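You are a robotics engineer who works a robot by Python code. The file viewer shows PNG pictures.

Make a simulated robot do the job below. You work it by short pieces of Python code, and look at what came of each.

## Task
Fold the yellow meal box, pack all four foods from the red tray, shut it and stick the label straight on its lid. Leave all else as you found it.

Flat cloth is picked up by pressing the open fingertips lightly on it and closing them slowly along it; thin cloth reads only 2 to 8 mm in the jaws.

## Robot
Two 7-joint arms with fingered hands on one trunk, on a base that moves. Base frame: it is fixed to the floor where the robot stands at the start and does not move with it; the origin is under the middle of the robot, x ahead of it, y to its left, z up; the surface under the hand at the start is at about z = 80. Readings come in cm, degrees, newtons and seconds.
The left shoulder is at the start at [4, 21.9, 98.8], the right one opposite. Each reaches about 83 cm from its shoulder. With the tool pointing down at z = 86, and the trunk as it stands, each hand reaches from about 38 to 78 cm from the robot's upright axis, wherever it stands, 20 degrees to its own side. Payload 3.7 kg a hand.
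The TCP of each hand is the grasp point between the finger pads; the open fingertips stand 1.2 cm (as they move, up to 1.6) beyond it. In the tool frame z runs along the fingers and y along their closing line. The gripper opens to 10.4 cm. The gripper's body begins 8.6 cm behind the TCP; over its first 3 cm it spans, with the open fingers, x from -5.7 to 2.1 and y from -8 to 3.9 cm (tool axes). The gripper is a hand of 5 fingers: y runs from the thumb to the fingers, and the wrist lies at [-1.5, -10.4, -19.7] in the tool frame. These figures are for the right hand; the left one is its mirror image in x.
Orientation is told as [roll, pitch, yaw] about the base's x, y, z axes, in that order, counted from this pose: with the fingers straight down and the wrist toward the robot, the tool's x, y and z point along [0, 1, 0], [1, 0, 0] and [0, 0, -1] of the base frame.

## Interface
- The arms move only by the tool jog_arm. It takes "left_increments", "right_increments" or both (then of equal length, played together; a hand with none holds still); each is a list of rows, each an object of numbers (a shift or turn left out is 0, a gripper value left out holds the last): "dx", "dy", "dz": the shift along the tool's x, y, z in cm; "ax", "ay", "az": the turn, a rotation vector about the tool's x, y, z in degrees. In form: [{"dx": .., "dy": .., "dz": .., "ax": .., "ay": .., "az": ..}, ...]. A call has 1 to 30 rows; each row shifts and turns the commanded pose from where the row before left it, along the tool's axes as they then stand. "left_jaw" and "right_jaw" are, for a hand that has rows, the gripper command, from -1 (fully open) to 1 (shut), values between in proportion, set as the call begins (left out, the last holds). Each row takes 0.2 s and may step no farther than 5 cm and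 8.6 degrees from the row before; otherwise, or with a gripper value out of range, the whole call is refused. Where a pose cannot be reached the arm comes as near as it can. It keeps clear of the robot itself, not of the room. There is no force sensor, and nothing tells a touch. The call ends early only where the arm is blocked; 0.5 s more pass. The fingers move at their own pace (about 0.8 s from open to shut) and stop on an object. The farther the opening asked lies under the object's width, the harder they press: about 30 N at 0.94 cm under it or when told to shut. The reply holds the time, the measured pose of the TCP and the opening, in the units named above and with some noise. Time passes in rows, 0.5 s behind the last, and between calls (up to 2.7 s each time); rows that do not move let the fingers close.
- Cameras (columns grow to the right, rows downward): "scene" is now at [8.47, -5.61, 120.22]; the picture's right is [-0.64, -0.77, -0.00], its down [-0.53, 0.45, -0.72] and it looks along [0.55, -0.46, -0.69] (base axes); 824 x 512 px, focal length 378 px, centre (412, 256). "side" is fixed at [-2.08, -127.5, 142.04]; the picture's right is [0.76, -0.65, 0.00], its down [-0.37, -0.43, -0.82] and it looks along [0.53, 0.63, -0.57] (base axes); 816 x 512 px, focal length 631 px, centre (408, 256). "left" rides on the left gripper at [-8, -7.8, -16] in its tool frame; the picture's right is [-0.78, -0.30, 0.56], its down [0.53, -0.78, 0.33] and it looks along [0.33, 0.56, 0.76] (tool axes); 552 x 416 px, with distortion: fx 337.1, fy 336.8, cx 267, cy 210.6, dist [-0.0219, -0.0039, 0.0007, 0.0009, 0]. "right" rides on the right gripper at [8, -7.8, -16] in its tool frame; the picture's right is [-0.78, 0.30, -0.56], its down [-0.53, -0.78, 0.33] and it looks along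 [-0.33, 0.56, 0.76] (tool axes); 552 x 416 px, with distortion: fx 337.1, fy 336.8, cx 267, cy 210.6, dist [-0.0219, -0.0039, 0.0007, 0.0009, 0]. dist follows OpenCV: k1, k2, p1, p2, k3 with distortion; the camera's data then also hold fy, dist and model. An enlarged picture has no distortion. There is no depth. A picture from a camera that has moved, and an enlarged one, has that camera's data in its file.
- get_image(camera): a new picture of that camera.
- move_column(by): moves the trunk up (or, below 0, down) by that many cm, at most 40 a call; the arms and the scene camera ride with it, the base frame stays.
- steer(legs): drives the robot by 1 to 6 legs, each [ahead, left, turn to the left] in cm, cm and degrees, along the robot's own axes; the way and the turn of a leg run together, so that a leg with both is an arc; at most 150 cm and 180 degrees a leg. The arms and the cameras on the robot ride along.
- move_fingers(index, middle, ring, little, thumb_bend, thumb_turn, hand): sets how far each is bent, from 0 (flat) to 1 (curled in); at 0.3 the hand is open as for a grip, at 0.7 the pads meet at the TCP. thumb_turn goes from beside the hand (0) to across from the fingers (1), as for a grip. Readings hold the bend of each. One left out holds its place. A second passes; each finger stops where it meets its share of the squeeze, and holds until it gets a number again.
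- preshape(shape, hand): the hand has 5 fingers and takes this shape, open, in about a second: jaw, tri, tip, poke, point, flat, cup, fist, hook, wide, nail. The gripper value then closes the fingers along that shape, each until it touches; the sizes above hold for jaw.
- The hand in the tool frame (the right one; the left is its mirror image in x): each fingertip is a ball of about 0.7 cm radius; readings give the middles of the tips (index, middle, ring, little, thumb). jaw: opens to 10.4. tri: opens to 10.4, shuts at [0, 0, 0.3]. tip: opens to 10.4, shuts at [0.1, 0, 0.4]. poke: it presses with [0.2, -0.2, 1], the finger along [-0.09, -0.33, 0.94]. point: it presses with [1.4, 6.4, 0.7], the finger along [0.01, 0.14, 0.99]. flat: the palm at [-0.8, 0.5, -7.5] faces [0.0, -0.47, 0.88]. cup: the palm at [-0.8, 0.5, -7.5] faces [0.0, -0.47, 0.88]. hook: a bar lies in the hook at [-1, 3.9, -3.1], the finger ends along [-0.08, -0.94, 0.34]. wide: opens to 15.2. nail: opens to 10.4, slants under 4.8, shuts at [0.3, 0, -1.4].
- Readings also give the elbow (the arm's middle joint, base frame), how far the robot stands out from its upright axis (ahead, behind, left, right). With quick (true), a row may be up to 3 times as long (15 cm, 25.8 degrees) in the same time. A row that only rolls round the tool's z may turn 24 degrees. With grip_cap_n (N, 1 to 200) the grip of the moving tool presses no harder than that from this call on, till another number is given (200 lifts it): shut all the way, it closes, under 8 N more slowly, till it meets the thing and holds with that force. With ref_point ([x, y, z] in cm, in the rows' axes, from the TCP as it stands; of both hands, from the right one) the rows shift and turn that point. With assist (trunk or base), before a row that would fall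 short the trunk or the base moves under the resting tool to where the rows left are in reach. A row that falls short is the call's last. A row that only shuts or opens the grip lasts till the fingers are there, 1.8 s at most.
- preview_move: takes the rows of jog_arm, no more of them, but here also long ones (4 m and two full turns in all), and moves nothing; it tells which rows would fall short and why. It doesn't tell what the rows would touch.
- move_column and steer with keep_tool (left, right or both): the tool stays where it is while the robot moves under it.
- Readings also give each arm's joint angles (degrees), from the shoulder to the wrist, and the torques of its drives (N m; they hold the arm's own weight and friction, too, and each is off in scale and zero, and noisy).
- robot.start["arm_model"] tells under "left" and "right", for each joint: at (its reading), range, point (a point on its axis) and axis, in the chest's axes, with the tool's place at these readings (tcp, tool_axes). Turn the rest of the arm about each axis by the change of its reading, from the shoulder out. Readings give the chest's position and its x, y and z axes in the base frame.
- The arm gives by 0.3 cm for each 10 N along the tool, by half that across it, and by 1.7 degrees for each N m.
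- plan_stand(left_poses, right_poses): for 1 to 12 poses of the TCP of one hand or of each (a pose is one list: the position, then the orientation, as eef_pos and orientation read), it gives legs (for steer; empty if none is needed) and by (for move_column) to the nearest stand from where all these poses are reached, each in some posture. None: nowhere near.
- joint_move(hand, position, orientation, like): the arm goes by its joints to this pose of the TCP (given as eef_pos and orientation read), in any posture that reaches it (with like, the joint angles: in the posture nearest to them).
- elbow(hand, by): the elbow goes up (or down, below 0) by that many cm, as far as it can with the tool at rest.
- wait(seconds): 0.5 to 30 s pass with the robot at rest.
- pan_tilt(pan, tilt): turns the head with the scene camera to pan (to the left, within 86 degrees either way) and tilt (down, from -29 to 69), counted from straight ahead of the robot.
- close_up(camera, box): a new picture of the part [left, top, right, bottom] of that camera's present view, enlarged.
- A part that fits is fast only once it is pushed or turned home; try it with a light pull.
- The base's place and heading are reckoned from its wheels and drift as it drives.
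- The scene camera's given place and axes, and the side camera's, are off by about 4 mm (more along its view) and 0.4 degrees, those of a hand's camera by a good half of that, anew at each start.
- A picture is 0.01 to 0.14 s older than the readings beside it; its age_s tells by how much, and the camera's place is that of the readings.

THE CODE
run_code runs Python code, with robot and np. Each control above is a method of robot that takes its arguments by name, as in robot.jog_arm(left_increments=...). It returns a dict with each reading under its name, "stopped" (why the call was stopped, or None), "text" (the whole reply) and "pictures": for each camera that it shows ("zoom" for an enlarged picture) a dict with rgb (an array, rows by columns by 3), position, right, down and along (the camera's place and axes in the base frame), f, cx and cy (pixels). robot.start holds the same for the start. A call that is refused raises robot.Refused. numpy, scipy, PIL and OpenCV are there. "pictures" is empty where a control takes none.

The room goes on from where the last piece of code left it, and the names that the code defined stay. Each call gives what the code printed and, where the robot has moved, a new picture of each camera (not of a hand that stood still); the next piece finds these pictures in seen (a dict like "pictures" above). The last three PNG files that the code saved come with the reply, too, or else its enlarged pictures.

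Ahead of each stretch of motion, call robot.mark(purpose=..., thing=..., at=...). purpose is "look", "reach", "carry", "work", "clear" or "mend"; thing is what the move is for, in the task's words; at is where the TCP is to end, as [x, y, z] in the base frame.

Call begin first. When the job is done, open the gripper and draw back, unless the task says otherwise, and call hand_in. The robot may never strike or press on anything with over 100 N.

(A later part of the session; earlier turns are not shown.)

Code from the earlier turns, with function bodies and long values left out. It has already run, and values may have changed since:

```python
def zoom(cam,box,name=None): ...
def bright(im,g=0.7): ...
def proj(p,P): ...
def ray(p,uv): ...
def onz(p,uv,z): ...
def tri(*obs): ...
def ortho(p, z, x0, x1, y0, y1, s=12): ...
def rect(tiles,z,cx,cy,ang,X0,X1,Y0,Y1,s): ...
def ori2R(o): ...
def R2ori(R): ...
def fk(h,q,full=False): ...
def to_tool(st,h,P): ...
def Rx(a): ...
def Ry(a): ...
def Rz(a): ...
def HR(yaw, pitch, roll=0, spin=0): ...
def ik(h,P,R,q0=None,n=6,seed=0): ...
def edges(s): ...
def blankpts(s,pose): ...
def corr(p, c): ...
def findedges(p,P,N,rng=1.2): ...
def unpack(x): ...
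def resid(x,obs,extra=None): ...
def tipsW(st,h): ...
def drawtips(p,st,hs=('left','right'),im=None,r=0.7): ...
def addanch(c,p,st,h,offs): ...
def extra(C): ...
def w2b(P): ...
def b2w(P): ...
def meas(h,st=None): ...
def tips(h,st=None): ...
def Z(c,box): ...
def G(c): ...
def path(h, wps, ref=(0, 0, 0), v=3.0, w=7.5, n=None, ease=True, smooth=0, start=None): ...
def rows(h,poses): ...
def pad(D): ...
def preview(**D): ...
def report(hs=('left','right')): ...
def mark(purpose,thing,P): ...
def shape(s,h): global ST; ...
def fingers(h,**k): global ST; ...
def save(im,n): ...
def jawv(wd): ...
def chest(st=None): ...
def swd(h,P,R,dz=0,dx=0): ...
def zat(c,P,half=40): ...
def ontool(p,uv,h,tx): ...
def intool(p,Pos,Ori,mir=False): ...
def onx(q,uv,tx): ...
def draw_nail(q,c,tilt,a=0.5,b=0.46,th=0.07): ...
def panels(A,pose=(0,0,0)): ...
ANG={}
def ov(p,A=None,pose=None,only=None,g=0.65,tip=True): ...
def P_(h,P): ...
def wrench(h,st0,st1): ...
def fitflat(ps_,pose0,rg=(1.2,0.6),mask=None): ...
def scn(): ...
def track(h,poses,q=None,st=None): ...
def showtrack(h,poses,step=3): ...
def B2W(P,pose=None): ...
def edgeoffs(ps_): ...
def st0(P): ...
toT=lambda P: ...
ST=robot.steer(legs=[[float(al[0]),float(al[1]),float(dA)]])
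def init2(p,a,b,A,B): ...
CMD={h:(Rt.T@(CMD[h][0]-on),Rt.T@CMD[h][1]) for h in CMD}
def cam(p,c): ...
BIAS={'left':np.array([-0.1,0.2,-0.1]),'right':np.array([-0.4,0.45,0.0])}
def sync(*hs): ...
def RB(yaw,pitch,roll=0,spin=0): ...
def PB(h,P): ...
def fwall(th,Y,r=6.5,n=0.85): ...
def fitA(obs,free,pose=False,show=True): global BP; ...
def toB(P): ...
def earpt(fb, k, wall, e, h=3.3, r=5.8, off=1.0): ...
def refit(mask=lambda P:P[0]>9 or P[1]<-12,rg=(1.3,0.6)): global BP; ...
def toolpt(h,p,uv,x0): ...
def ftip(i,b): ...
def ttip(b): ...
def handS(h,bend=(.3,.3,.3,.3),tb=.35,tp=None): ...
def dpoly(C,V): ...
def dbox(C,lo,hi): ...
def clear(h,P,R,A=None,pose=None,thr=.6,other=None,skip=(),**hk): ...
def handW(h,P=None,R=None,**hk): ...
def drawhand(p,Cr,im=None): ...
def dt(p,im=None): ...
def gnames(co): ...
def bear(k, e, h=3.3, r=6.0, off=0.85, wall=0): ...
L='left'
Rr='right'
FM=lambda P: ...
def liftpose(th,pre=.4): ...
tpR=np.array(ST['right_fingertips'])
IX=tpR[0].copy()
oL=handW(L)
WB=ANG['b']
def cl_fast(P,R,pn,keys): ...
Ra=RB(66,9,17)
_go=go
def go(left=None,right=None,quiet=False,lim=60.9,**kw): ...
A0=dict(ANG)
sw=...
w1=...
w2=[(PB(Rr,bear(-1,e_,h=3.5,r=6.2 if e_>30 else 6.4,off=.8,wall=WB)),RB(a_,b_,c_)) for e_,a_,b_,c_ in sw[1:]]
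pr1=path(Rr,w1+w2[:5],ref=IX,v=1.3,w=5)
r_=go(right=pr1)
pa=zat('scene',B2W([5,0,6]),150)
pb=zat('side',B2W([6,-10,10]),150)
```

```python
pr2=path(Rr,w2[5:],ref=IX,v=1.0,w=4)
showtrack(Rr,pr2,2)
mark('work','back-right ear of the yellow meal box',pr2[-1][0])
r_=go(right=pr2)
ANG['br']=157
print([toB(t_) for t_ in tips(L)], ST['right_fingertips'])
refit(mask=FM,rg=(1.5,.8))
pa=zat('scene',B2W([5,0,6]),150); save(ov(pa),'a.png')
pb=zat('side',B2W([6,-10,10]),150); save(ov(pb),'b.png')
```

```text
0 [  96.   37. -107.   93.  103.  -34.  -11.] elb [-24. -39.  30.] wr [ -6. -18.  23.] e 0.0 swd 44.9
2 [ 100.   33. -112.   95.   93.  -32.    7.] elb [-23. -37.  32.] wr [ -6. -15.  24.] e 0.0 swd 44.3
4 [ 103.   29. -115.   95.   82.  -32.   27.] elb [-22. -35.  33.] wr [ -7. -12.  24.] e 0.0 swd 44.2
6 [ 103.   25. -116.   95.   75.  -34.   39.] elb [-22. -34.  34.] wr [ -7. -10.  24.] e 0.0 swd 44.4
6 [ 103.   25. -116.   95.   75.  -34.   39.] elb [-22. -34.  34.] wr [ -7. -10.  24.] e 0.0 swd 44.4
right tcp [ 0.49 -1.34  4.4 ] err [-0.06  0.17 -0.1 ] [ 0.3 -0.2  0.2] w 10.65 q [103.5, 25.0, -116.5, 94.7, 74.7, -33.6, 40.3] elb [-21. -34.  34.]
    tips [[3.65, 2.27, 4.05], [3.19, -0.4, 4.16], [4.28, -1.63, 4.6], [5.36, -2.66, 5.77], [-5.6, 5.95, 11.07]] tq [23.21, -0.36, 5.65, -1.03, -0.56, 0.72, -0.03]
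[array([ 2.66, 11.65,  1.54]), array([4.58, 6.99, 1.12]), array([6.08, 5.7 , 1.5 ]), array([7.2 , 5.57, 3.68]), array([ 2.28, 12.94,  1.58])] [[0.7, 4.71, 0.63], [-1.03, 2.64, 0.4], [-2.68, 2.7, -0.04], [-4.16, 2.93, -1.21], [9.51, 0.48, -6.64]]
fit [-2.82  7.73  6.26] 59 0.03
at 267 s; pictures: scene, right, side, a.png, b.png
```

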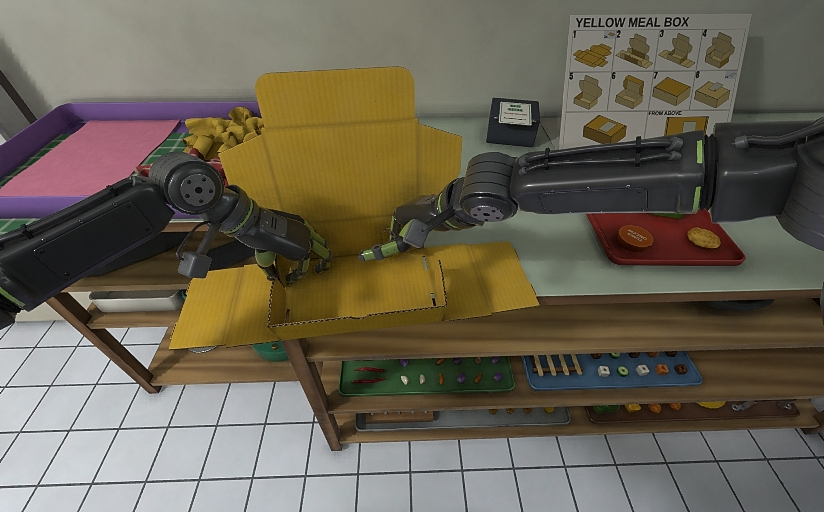

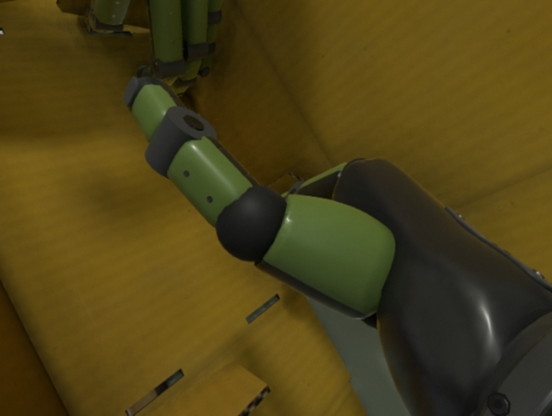

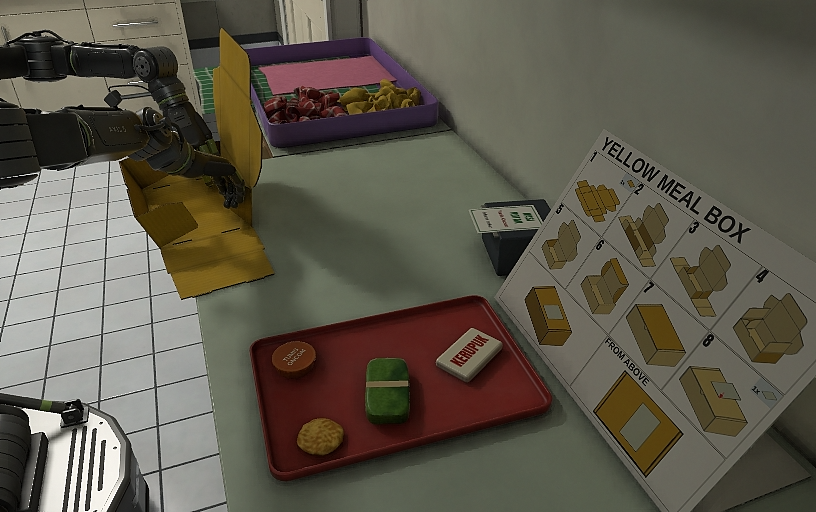

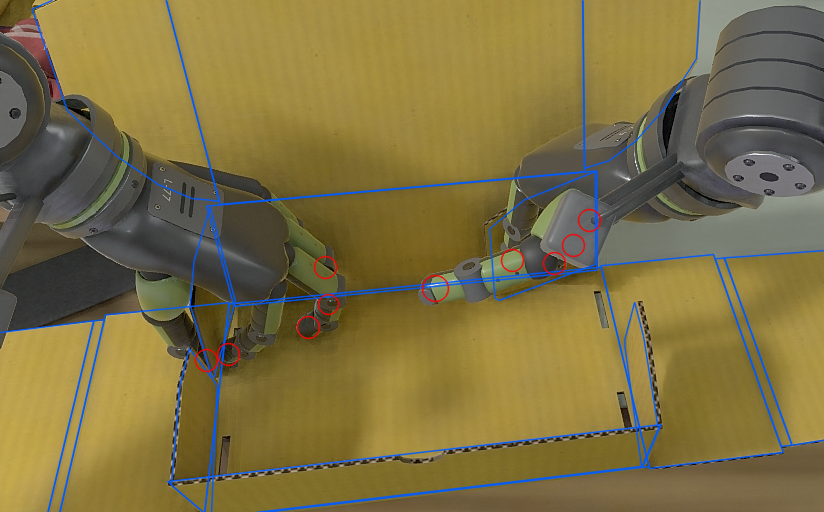

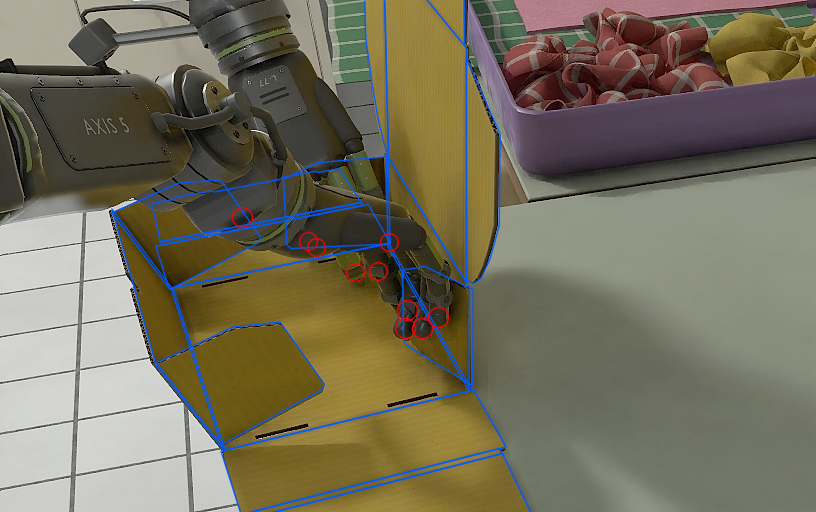

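```python
IX=np.array([.6,4.4,.7])
w3=[(PB(Rr,bear(-1,e_,h=h_,r=6.2,off=.8,wall=WB)),RB(a_,b_,c_)) for e_,h_,a_,b_,c_ in ((145,3.6,40,3,0),(128,3.9,49,4,0),(110,4.5,57,6,0),(95,5.6,64,8,0),(86,7.2,70,10,0))]
Rp=RB(90,22); MT=np.array([-1.1,2.7,.44])
def palmpose(z,p_=22,X=-1.0,Y=-6.9): 
    R_=RB(90,p_); return (PB(Rr,[X,Y,z])-R_@MT,R_)
w3+=[(PB(Rr,[1.5,-12,11.0]),RB(77,13)),(PB(Rr,[-1,-7.5,11.0]),RB(85,17)),(PB(Rr,[-2.4,-5.4,8.0]),RB(89,20))]
Pq,Rq=palmpose(4.0); w3.append((Pq+Rq@IX,Rq))
pr3=path(Rr,w3,ref=IX,v=1.9,w=6)
A0=dict(ANG); A0['br']=89
for P_i,R_i in pr3[5:]: print(toB(P_i+R_i@IX),clear(Rr,P_i+BIAS[Rr],R_i,A0,tp=tpR,other=oL,thr=.9))
showtrack(Rr,pr3,3)
```

```text
[  2.96 -12.62   7.1 ] {'br:index': 0.17, 'br:indextip': -0.21}
[  2.94 -13.09   8.58] {'br:indextip': 0.56}
[  2.04 -12.41  10.09] {}
[  1.14 -11.35  11.  ] {}
[ 0.23 -9.71 11.  ] {}
[-0.68 -8.07 11.  ] {}
[-1.43 -6.86 10.09] {}
[-2.08 -5.88  8.69] {}
[-2.48 -5.36  7.09] {}
[-2.63 -5.27  5.29] {}
[-2.7  -5.23  4.4 ] {}
0 [ 104.   27. -117.   95.   80.  -32.   33.] elb [-22. -34.  34.] wr [ -7. -11.  24.] e 0.0 swd 44.3
3 [  98.   36. -109.   92.  107.  -34.  -15.] elb [-24. -39.  31.] wr [ -5. -18.  24.] e 0.0 swd 45.4
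6 [ 90.  39. -94.  79. 127. -52. -53.] elb [-25. -40.  28.] wr [ -0. -23.  26.] e 0.0 swd 49.8
9 [ 89.  37. -89.  78. 133. -57. -61.] elb [-24. -39.  27.] wr [ -0. -22.  27.] e 0.0 swd 49.8
12 [ 83.  34. -87.  78. 135. -57. -68.] elb [-23. -37.  25.] wr [ -1. -19.  23.] e 0.0 swd 49.8
15 [ 76.  32. -86.  76. 137. -56. -76.] elb [-23. -37.  21.] wr [ -1. -19.  18.] e 0.0 swd 50.6
15 [ 76.  32. -86.  76. 137. -56. -76.] elb [-23. -37.  21.] wr [ -1. -19.  18.] e 0.0 swd 50.6
at 267 s; pictures: none, as the robot has not moved
```

```python
mark('reach','right ears of the yellow meal box, to hold the long walls upright',pr3[-1][0])
r_=go(right=pr3)
r_=fingers(Rr,index=.5,thumb_bend=.3)
ANG['br']=89
print([toB(t_) for t_ in tips(Rr)])
pa=zat('scene',B2W([0,-12,6]),80); save(ov(pa),'a.png')
pb=zat('side',B2W([0,-12,6]),70); save(ov(pb),'b.png')
pc=G('right'); save(ov(pc),'c.png')
```

```text
right tcp [-4.03 -1.86  3.39] err [-0.17  0.15 -0.01] [ 0.  -0.2  0.2] w 10.62 q [75.9, 32.1, -85.3, 76.6, 134.9, -56.1, -74.6] elb [-23. -37.  21.]
    tips [[-5.4, 2.77, 4.62], [-3.27, 0.93, 4.02], [-1.65, 0.91, 4.45], [-0.16, 0.85, 5.62], [-13.27, -4.96, 9.7]] tq [23.81, -0.25, 5.54, 1.94, 0.62, 0.39, 0.09]
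right [0.34, 0.55, 0.55, 0.54, 0.29, 0.01] [[0.67, 5.14, 0.47], [-1.07, 2.73, 0.43], [-2.68, 2.7, -0.04], [-4.16, 2.93, -1.21], [10.81, -2.82, -7.99]]
[array([-2.92, -4.46,  4.87]), array([-1.18, -6.72,  4.02]), array([ 0.43, -6.92,  4.45]), array([ 1.9 , -7.14,  5.63]), array([-13.08, -14.99,   9.74])]
at 272 s; pictures: scene, right, side, a.png, b.png, c.png
```

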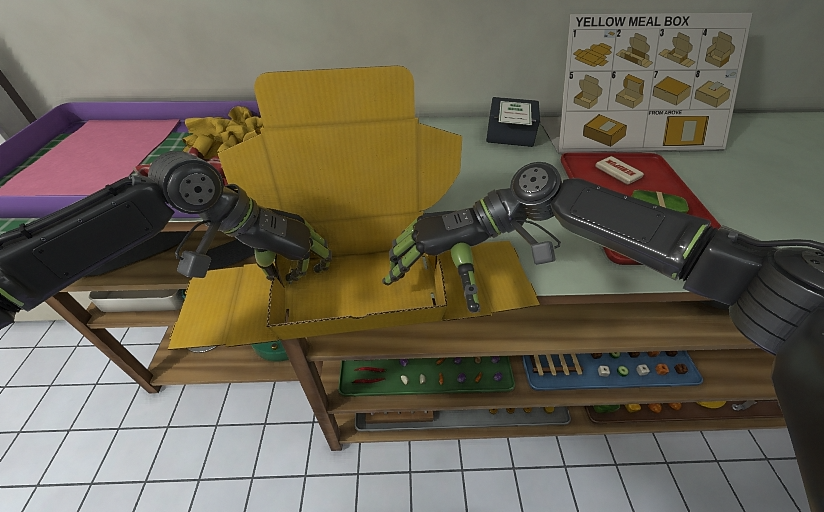

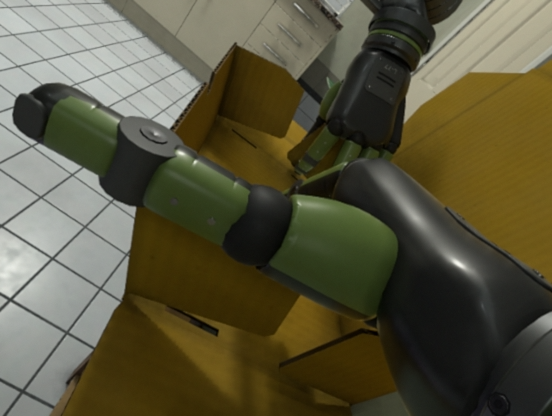

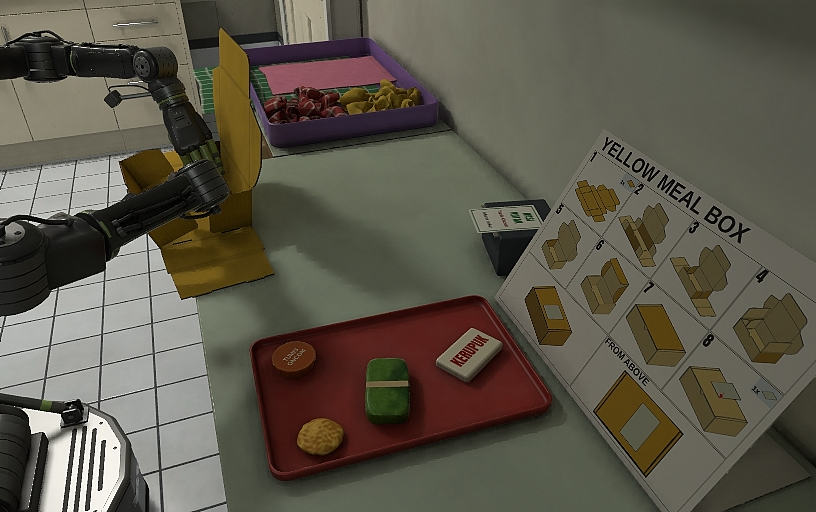

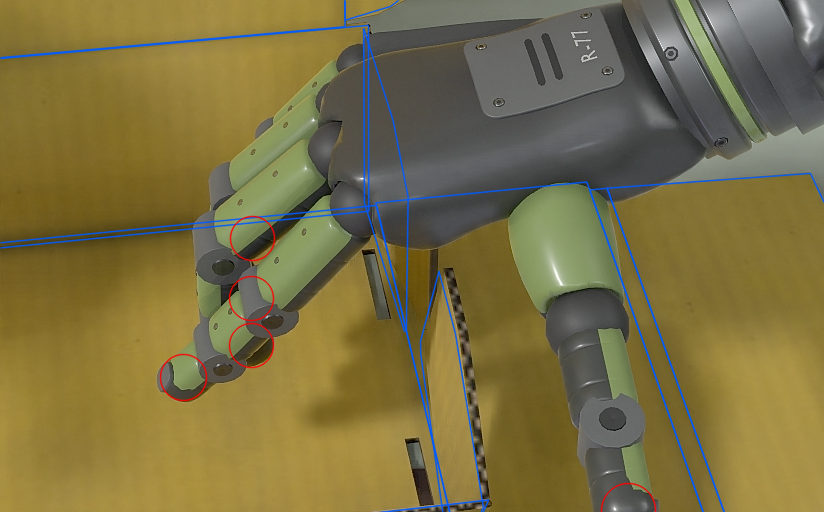

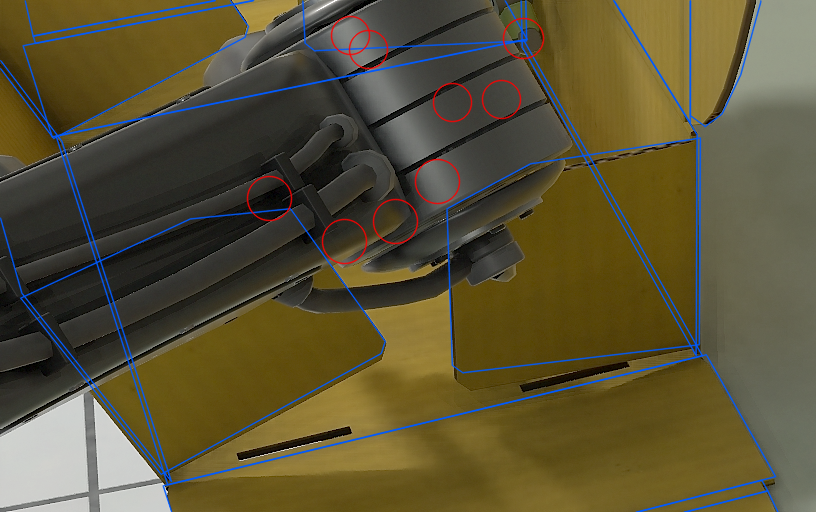

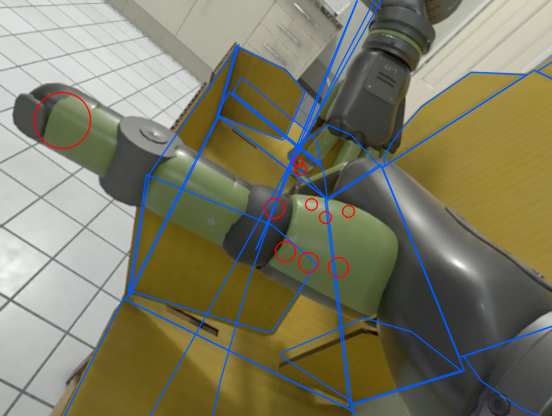

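```python
ANG['br']=82; ANG['fr']=86
BIAS[Rr]=np.array([-.15,.15,0.])
pr=path(Rr,[palmpose(2.9,Y=-7.4),palmpose(1.5,Y=-7.4)],v=.6)
mark('work','right ears of the yellow meal box, to hold the long walls upright',pr[-1][0])
r_=go(right=pr)
print([toB(t_) for t_ in tips(Rr)]); print([toB(t_) for t_ in tips(L)])
ANG['f']=84
pa=zat('scene',B2W([0,0,6]),160); save(ov(pa),'a.png')
pb=zat('side',B2W([0,-5,6]),100); save(ov(pb),'b.png')
pc=zat('left',B2W([0,-12,5]),110); save(ov(pc),'c.png')
```

```text
right tcp [-3.56 -2.52  0.89] err [ 0.1   0.14 -0.01] [-0.2 -0.2 -0. ] w 13.88 q [72.9, 31.8, -84.5, 74.0, 134.5, -56.8, -77.8] elb [-24. -37.  20.]
    tips [[-4.74, 2.14, 2.16], [-2.79, 0.28, 1.51], [-1.17, 0.25, 1.94], [0.33, 0.19, 3.12], [-13.72, -9.25, 7.23]] tq [24.26, -0.62, 5.54, 1.4, 0.64, 0.11, 0.03]
[array([-2.52, -5.35,  2.16]), array([-0.78, -7.41,  1.51]), array([ 0.83, -7.62,  1.94]), array([ 2.3 , -7.84,  3.12]), array([-12.69, -15.68,   7.23])]
[array([ 2.65, 11.63,  1.52]), array([4.57, 6.97, 1.11]), array([6.07, 5.68, 1.49]), array([7.18, 5.55, 3.67]), array([ 2.27, 12.92,  1.57])]
at 273 s; pictures: scene, right, side, a.png, b.png, c.png
```

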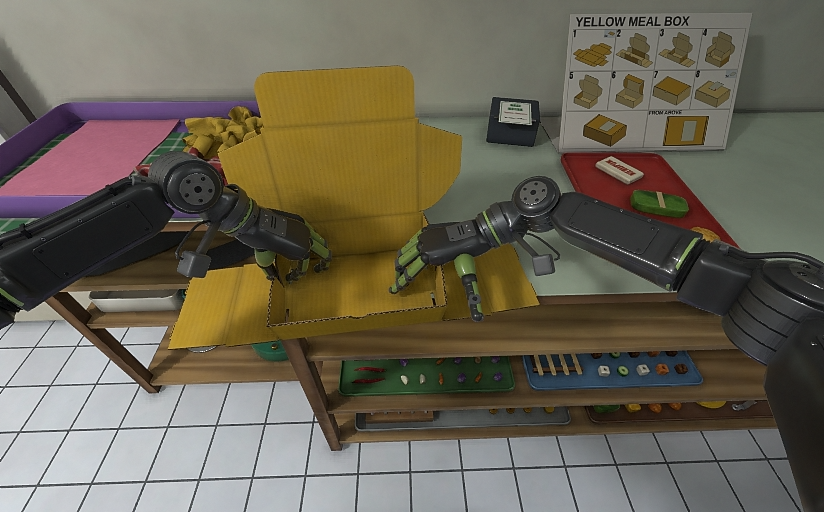

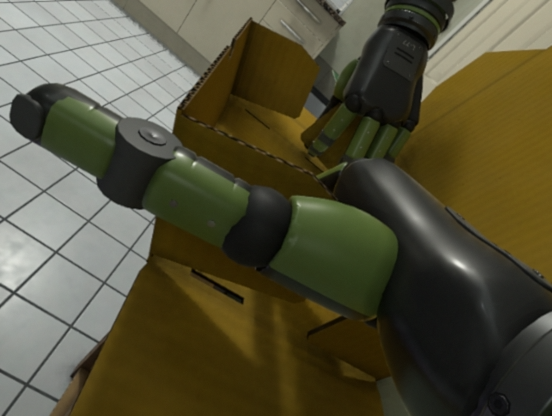

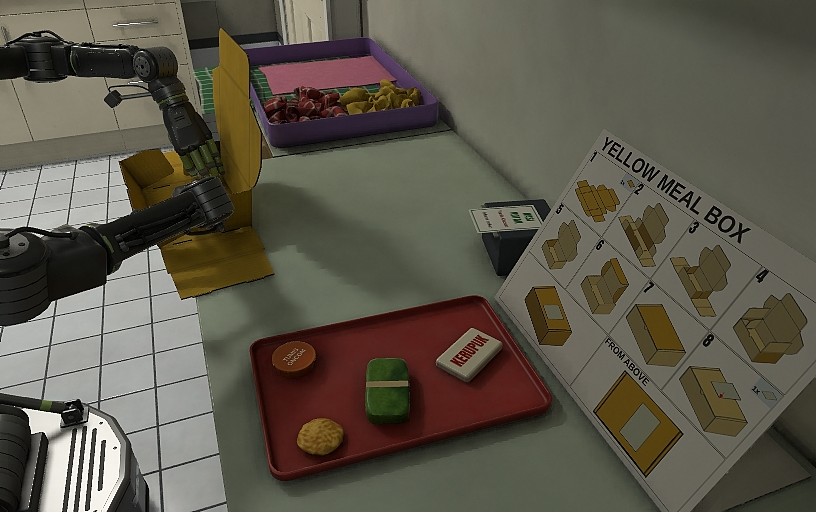

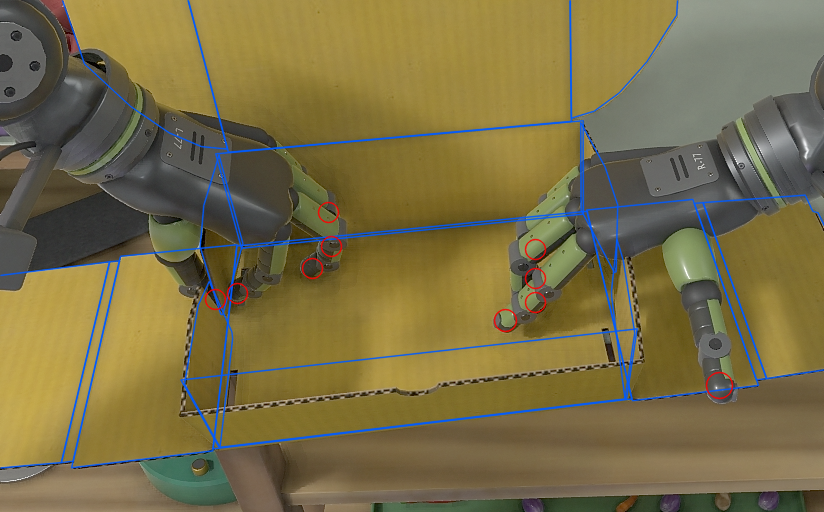

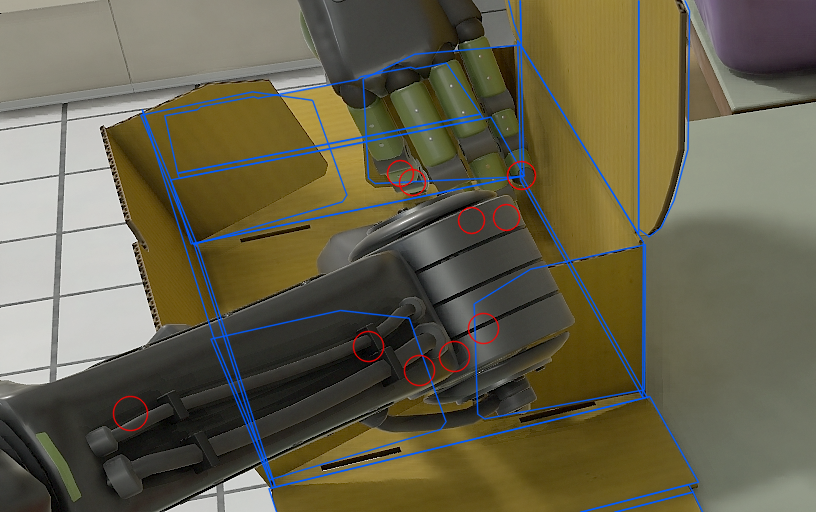

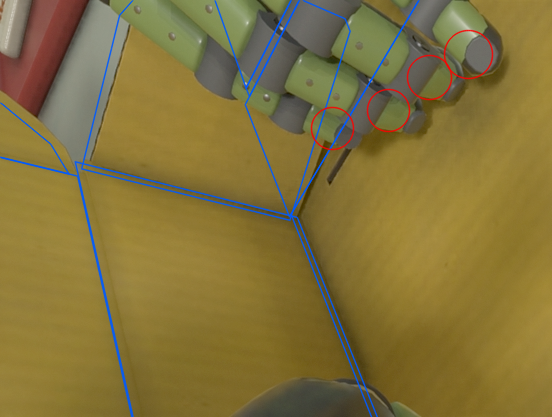

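```python
ANG['f']=71
pa=zat('scene',B2W([-2,-12,7]),36); save(ov(pa,only=['fr','br'],tip=False),'a.png')
pb=zat('right',B2W([-1,-12,7]),110); save(ov(pb,only=['fr','br'],tip=False),'b.png')
pc=G('left'); save(ov(pc,only=['fr','br'],tip=False),'c.png')
```

```text
at 273 s; pictures: a.png, b.png, c.png
```

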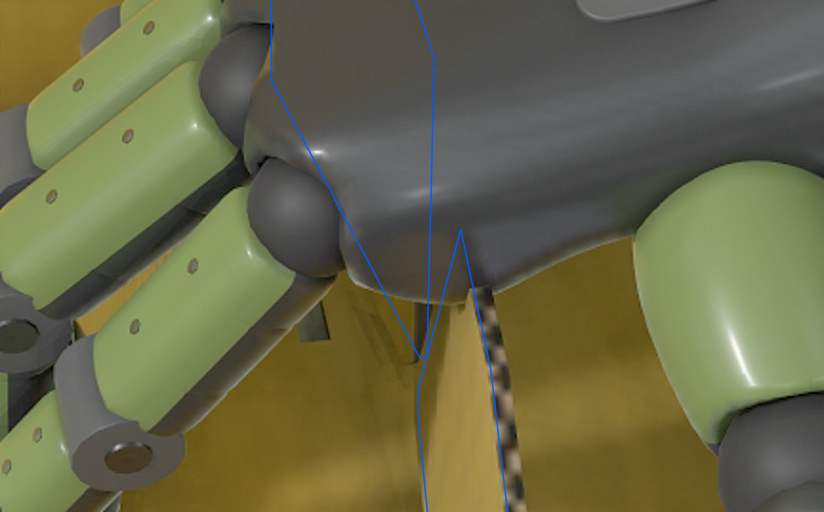

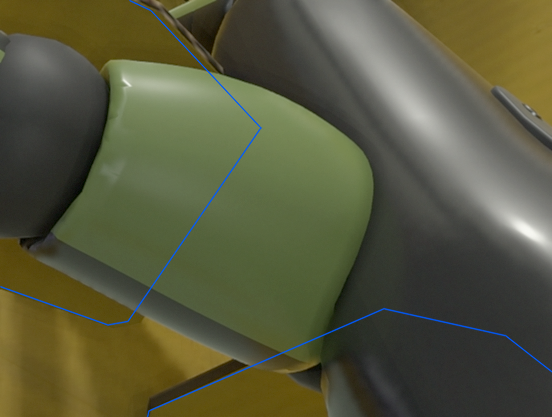

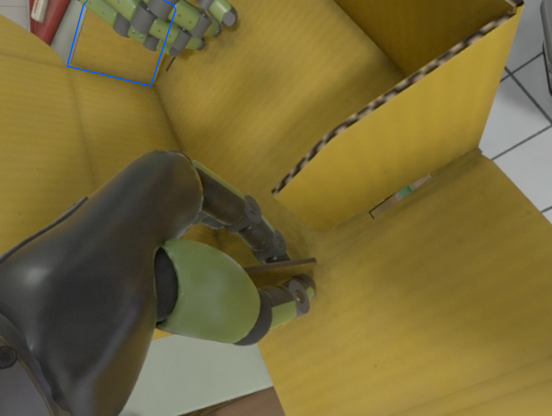

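```python
pr=path(Rr,[palmpose(1.15,28,X=-1.2,Y=-6.8)],v=.5,w=2.5)
r_=go(right=pr)
print([toB(t_) for t_ in tips(Rr)]); print([toB(t_) for t_ in tips(L)])
pa=zat('scene',B2W([0,0,6]),160); save(ov(pa),'a.png')
pb=zat('scene',B2W([-2,-12,7]),45); save(ov(pb,only=['fr','br'],tip=False),'b.png')
pc=zat('side',B2W([0,-5,6]),100); save(ov(pc),'c.png')
```

```text
right tcp [-3.81 -1.86  0.62] err [0.12 0.15 0.35] [-0.1  0.3  0.1] w 13.55 q [69.1, 31.3, -81.8, 71.6, 139.5, -57.5, -83.6] elb [-24. -36.  18.]
    tips [[-4.91, 2.08, 2.23], [-3.03, 0.86, 1.51], [-1.4, 0.79, 1.91], [0.11, 0.62, 3.04], [-13.84, -9.24, 6.41]] tq [17.05, -0.93, 1.8, 2.31, -0.39, -0.86, -0.26]
[array([-2.7 , -5.38,  2.23]), array([-0.96, -6.8 ,  1.51]), array([ 0.65, -7.05,  1.91]), array([ 2.14, -7.39,  3.04]), array([-12.81, -15.66,   6.41])]
[array([ 2.66, 11.64,  1.53]), array([4.57, 6.98, 1.11]), array([6.07, 5.69, 1.48]), array([7.19, 5.55, 3.66]), array([ 2.28, 12.94,  1.58])]
at 275 s; pictures: scene, right, side, a.png, b.png, c.png
```

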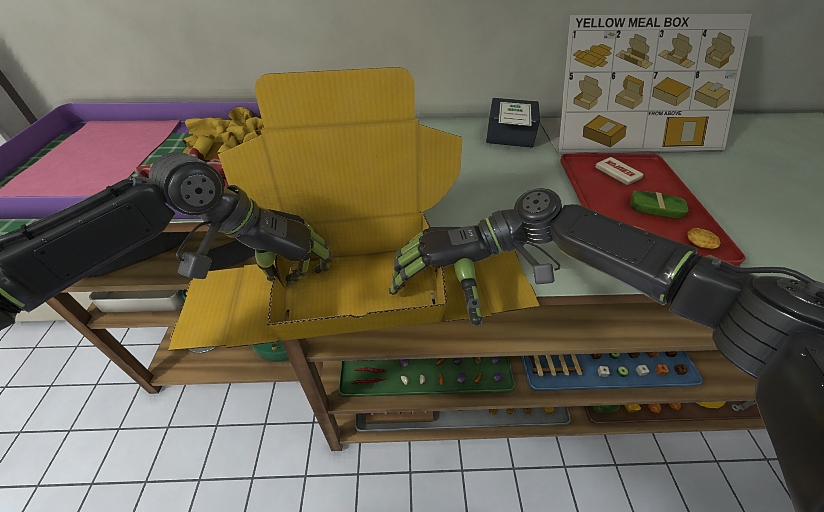

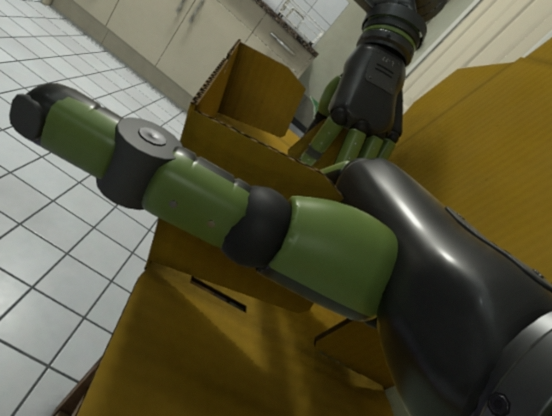

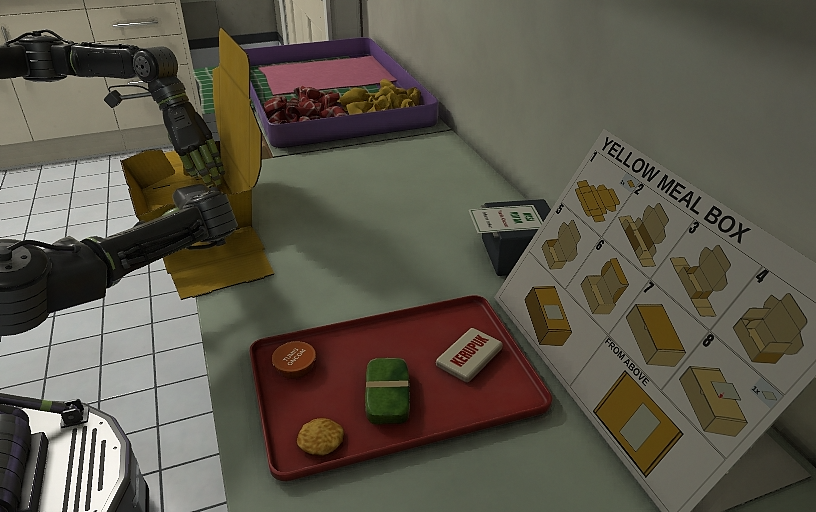

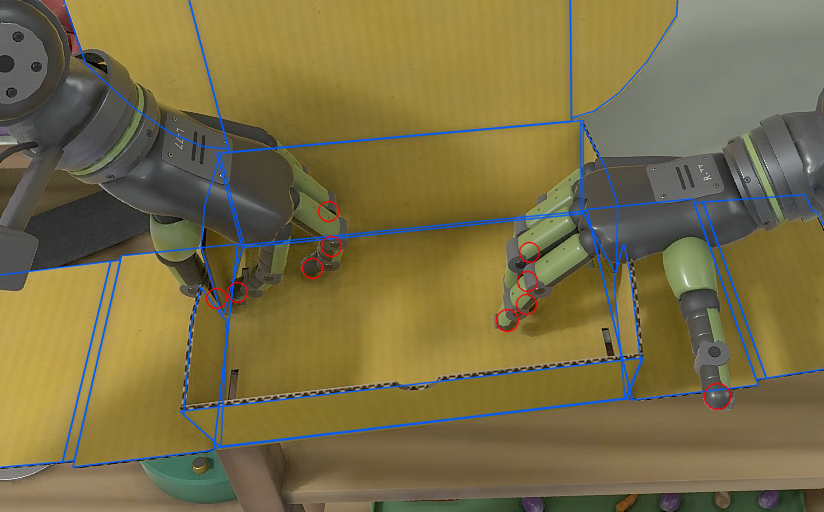

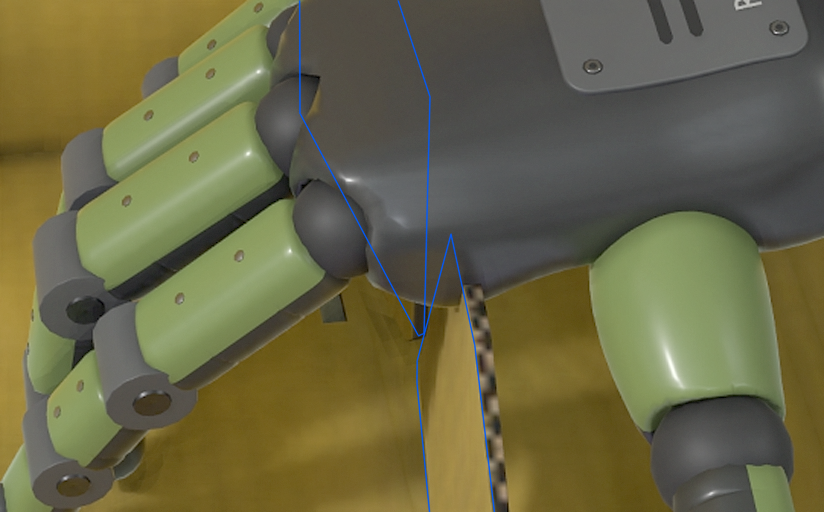

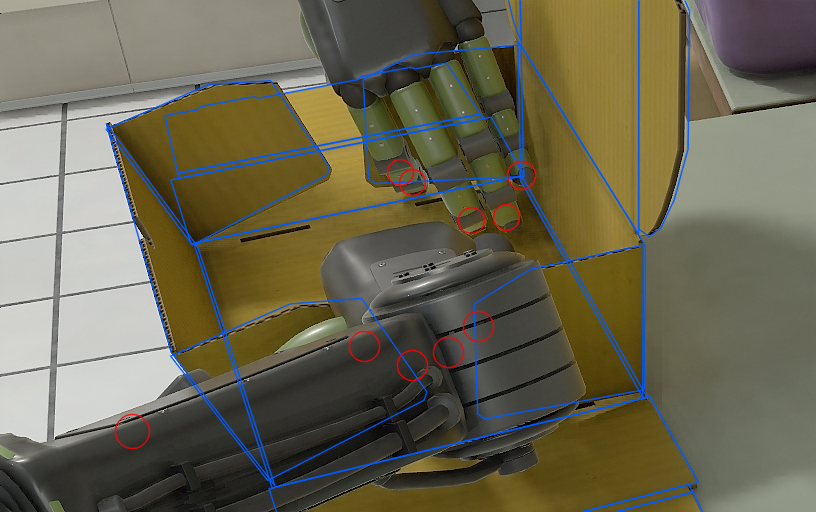

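```python
BIAS[Rr]=np.array([.05,.15,0.])
pr=path(Rr,[palmpose(2.3,28,X=-1.3,Y=-6.9),palmpose(2.4,28,X=-2.4,Y=-6.9),palmpose(1.6,28,X=-2.3,Y=-6.9),palmpose(1.2,28,X=-1.7,Y=-6.9)],v=.4)
mark('mend','right ears of the yellow meal box, to hold the long walls upright',pr[-1][0])
r_=go(right=pr)
print([toB(t_) for t_ in tips(Rr)]); print([toB(t_) for t_ in tips(L)])
ANG['f']=80
pa=zat('scene',B2W([0,0,6]),160); save(ov(pa),'a.png')
pb=zat('scene',B2W([-2,-12,7]),45); save(ov(pb,only=['fr','br'],tip=False),'b.png')
pc=zat('side',B2W([0,-5,6]),100); save(ov(pc),'c.png')
```

```text
right tcp [-4.66 -2.14  0.71] err [-0.05  0.02  0.39] [-0.   0.2  0.1] w 13.04 q [68.4, 32.9, -81.2, 74.5, 138.4, -56.7, -82.4] elb [-25. -37.  18.]
    tips [[-5.57, 0.9, 1.89], [-3.89, 0.58, 1.61], [-2.26, 0.51, 2.0], [-0.75, 0.33, 3.14], [-14.69, -9.54, 6.47]] tq [18.05, -0.35, 3.24, 2.16, -0.11, -0.45, -0.21]
[array([-3.49, -6.49,  1.89]), array([-1.85, -6.99,  1.61]), array([-0.23, -7.23,  2.  ]), array([ 1.25, -7.58,  3.14]), array([-13.69, -15.87,   6.47])]
[array([ 2.65, 11.63,  1.53]), array([4.57, 6.97, 1.11]), array([6.06, 5.68, 1.48]), array([7.18, 5.54, 3.66]), array([ 2.27, 12.93,  1.58])]
at 277 s; pictures: scene, right, side, a.png, b.png, c.png
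```

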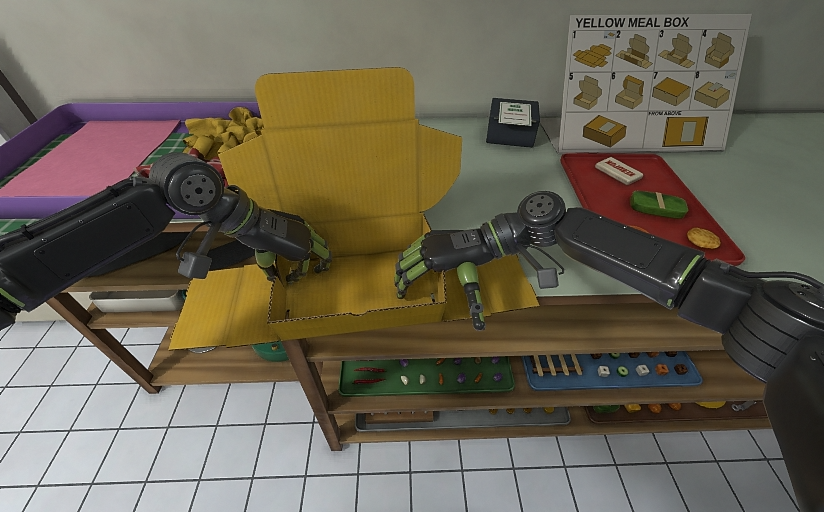

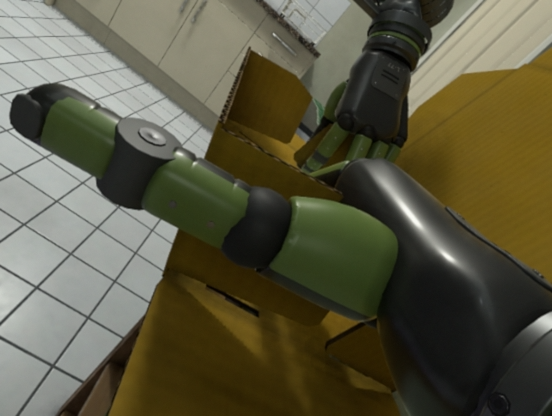

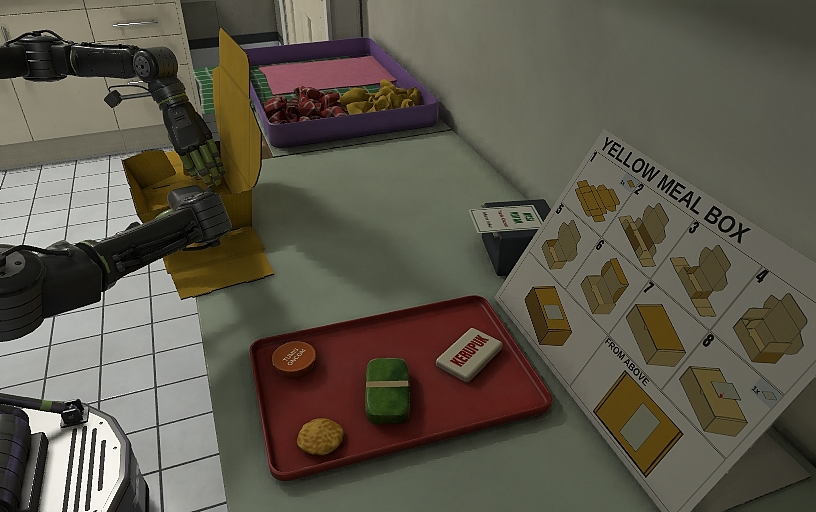

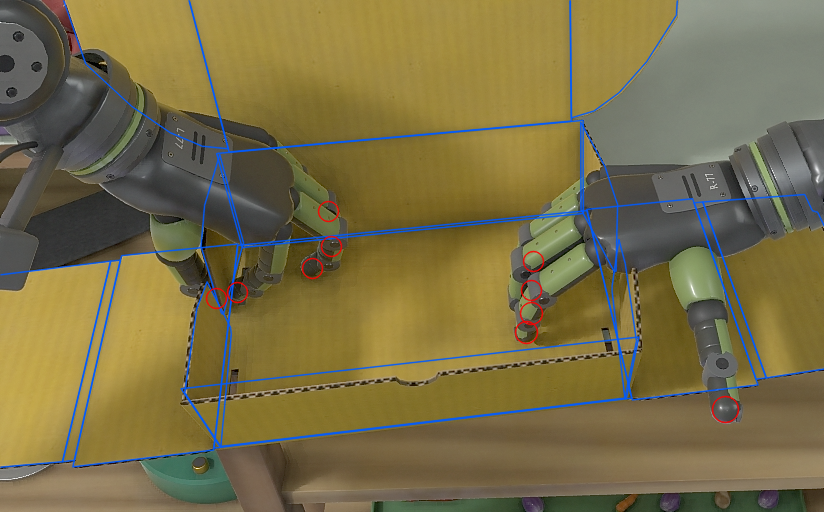

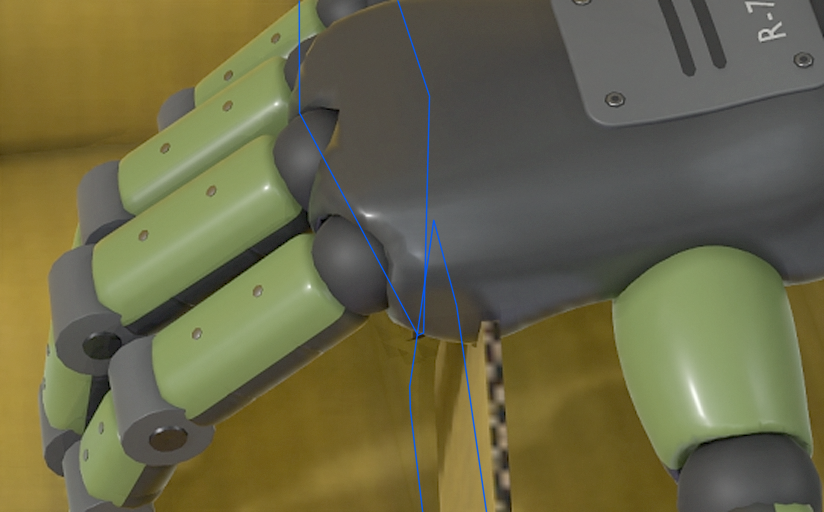

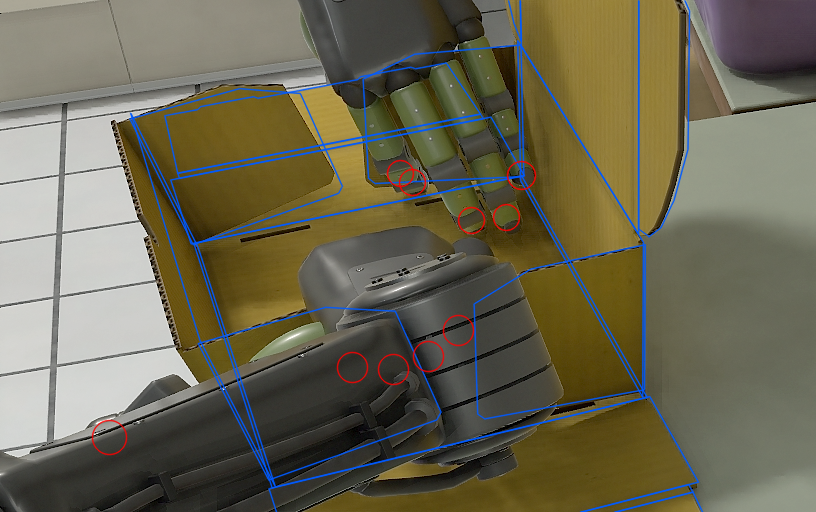

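```python
pr=path(Rr,[palmpose(1.9,28,X=-1.3,Y=-6.9),palmpose(2.4,28,X=-.2,Y=-6.9),palmpose(2.3,28,X=1.4,Y=-6.9),palmpose(1.45,28,X=1.5,Y=-6.9)],v=.6)
mark('mend','back-right ear of the yellow meal box, to hold the back wall upright',pr[-1][0])
r_=go(right=pr)
print([toB(t_) for t_ in tips(Rr)]); print([toB(t_) for t_ in tips(L)])
ANG['f']=72
pa=zat('scene',B2W([0,0,6]),160); save(ov(pa),'a.png')
pb=zat('side',B2W([3,-12,6]),60); save(ov(pb,only=['fr','br','b','f'],tip=False),'b.png')
pc=G('right'); save(ov(pc,only=['fr','br','b','f']),'c.png')
```

```text
right tcp [-1.63 -1.72  0.63] err [-0.2   0.09  0.06] [ 0.  -0.1  0.1] w 13.04 q [69.7, 27.5, -80.9, 63.9, 139.9, -61.0, -85.8] elb [-23. -35.  18.]
    tips [[-2.55, 1.32, 1.81], [-0.86, 0.99, 1.53], [0.77, 0.93, 1.94], [2.27, 0.75, 3.08], [-11.7, -9.12, 6.34]] tq [23.31, -0.13, 5.1, 2.06, 0.56, 0.12, 0.03]
[array([-0.43, -6.4 ,  1.81]), array([ 1.21, -6.91,  1.53]), array([ 2.82, -7.15,  1.94]), array([ 4.3 , -7.5 ,  3.08]), array([-10.66, -15.78,   6.34])]
[array([ 2.65, 11.63,  1.53]), array([4.58, 6.97, 1.12]), array([6.08, 5.69, 1.49]), array([7.2 , 5.56, 3.67]), array([ 2.27, 12.92,  1.57])]
at 279 s; pictures: scene, right, side, a.png, b.png, c.png
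```

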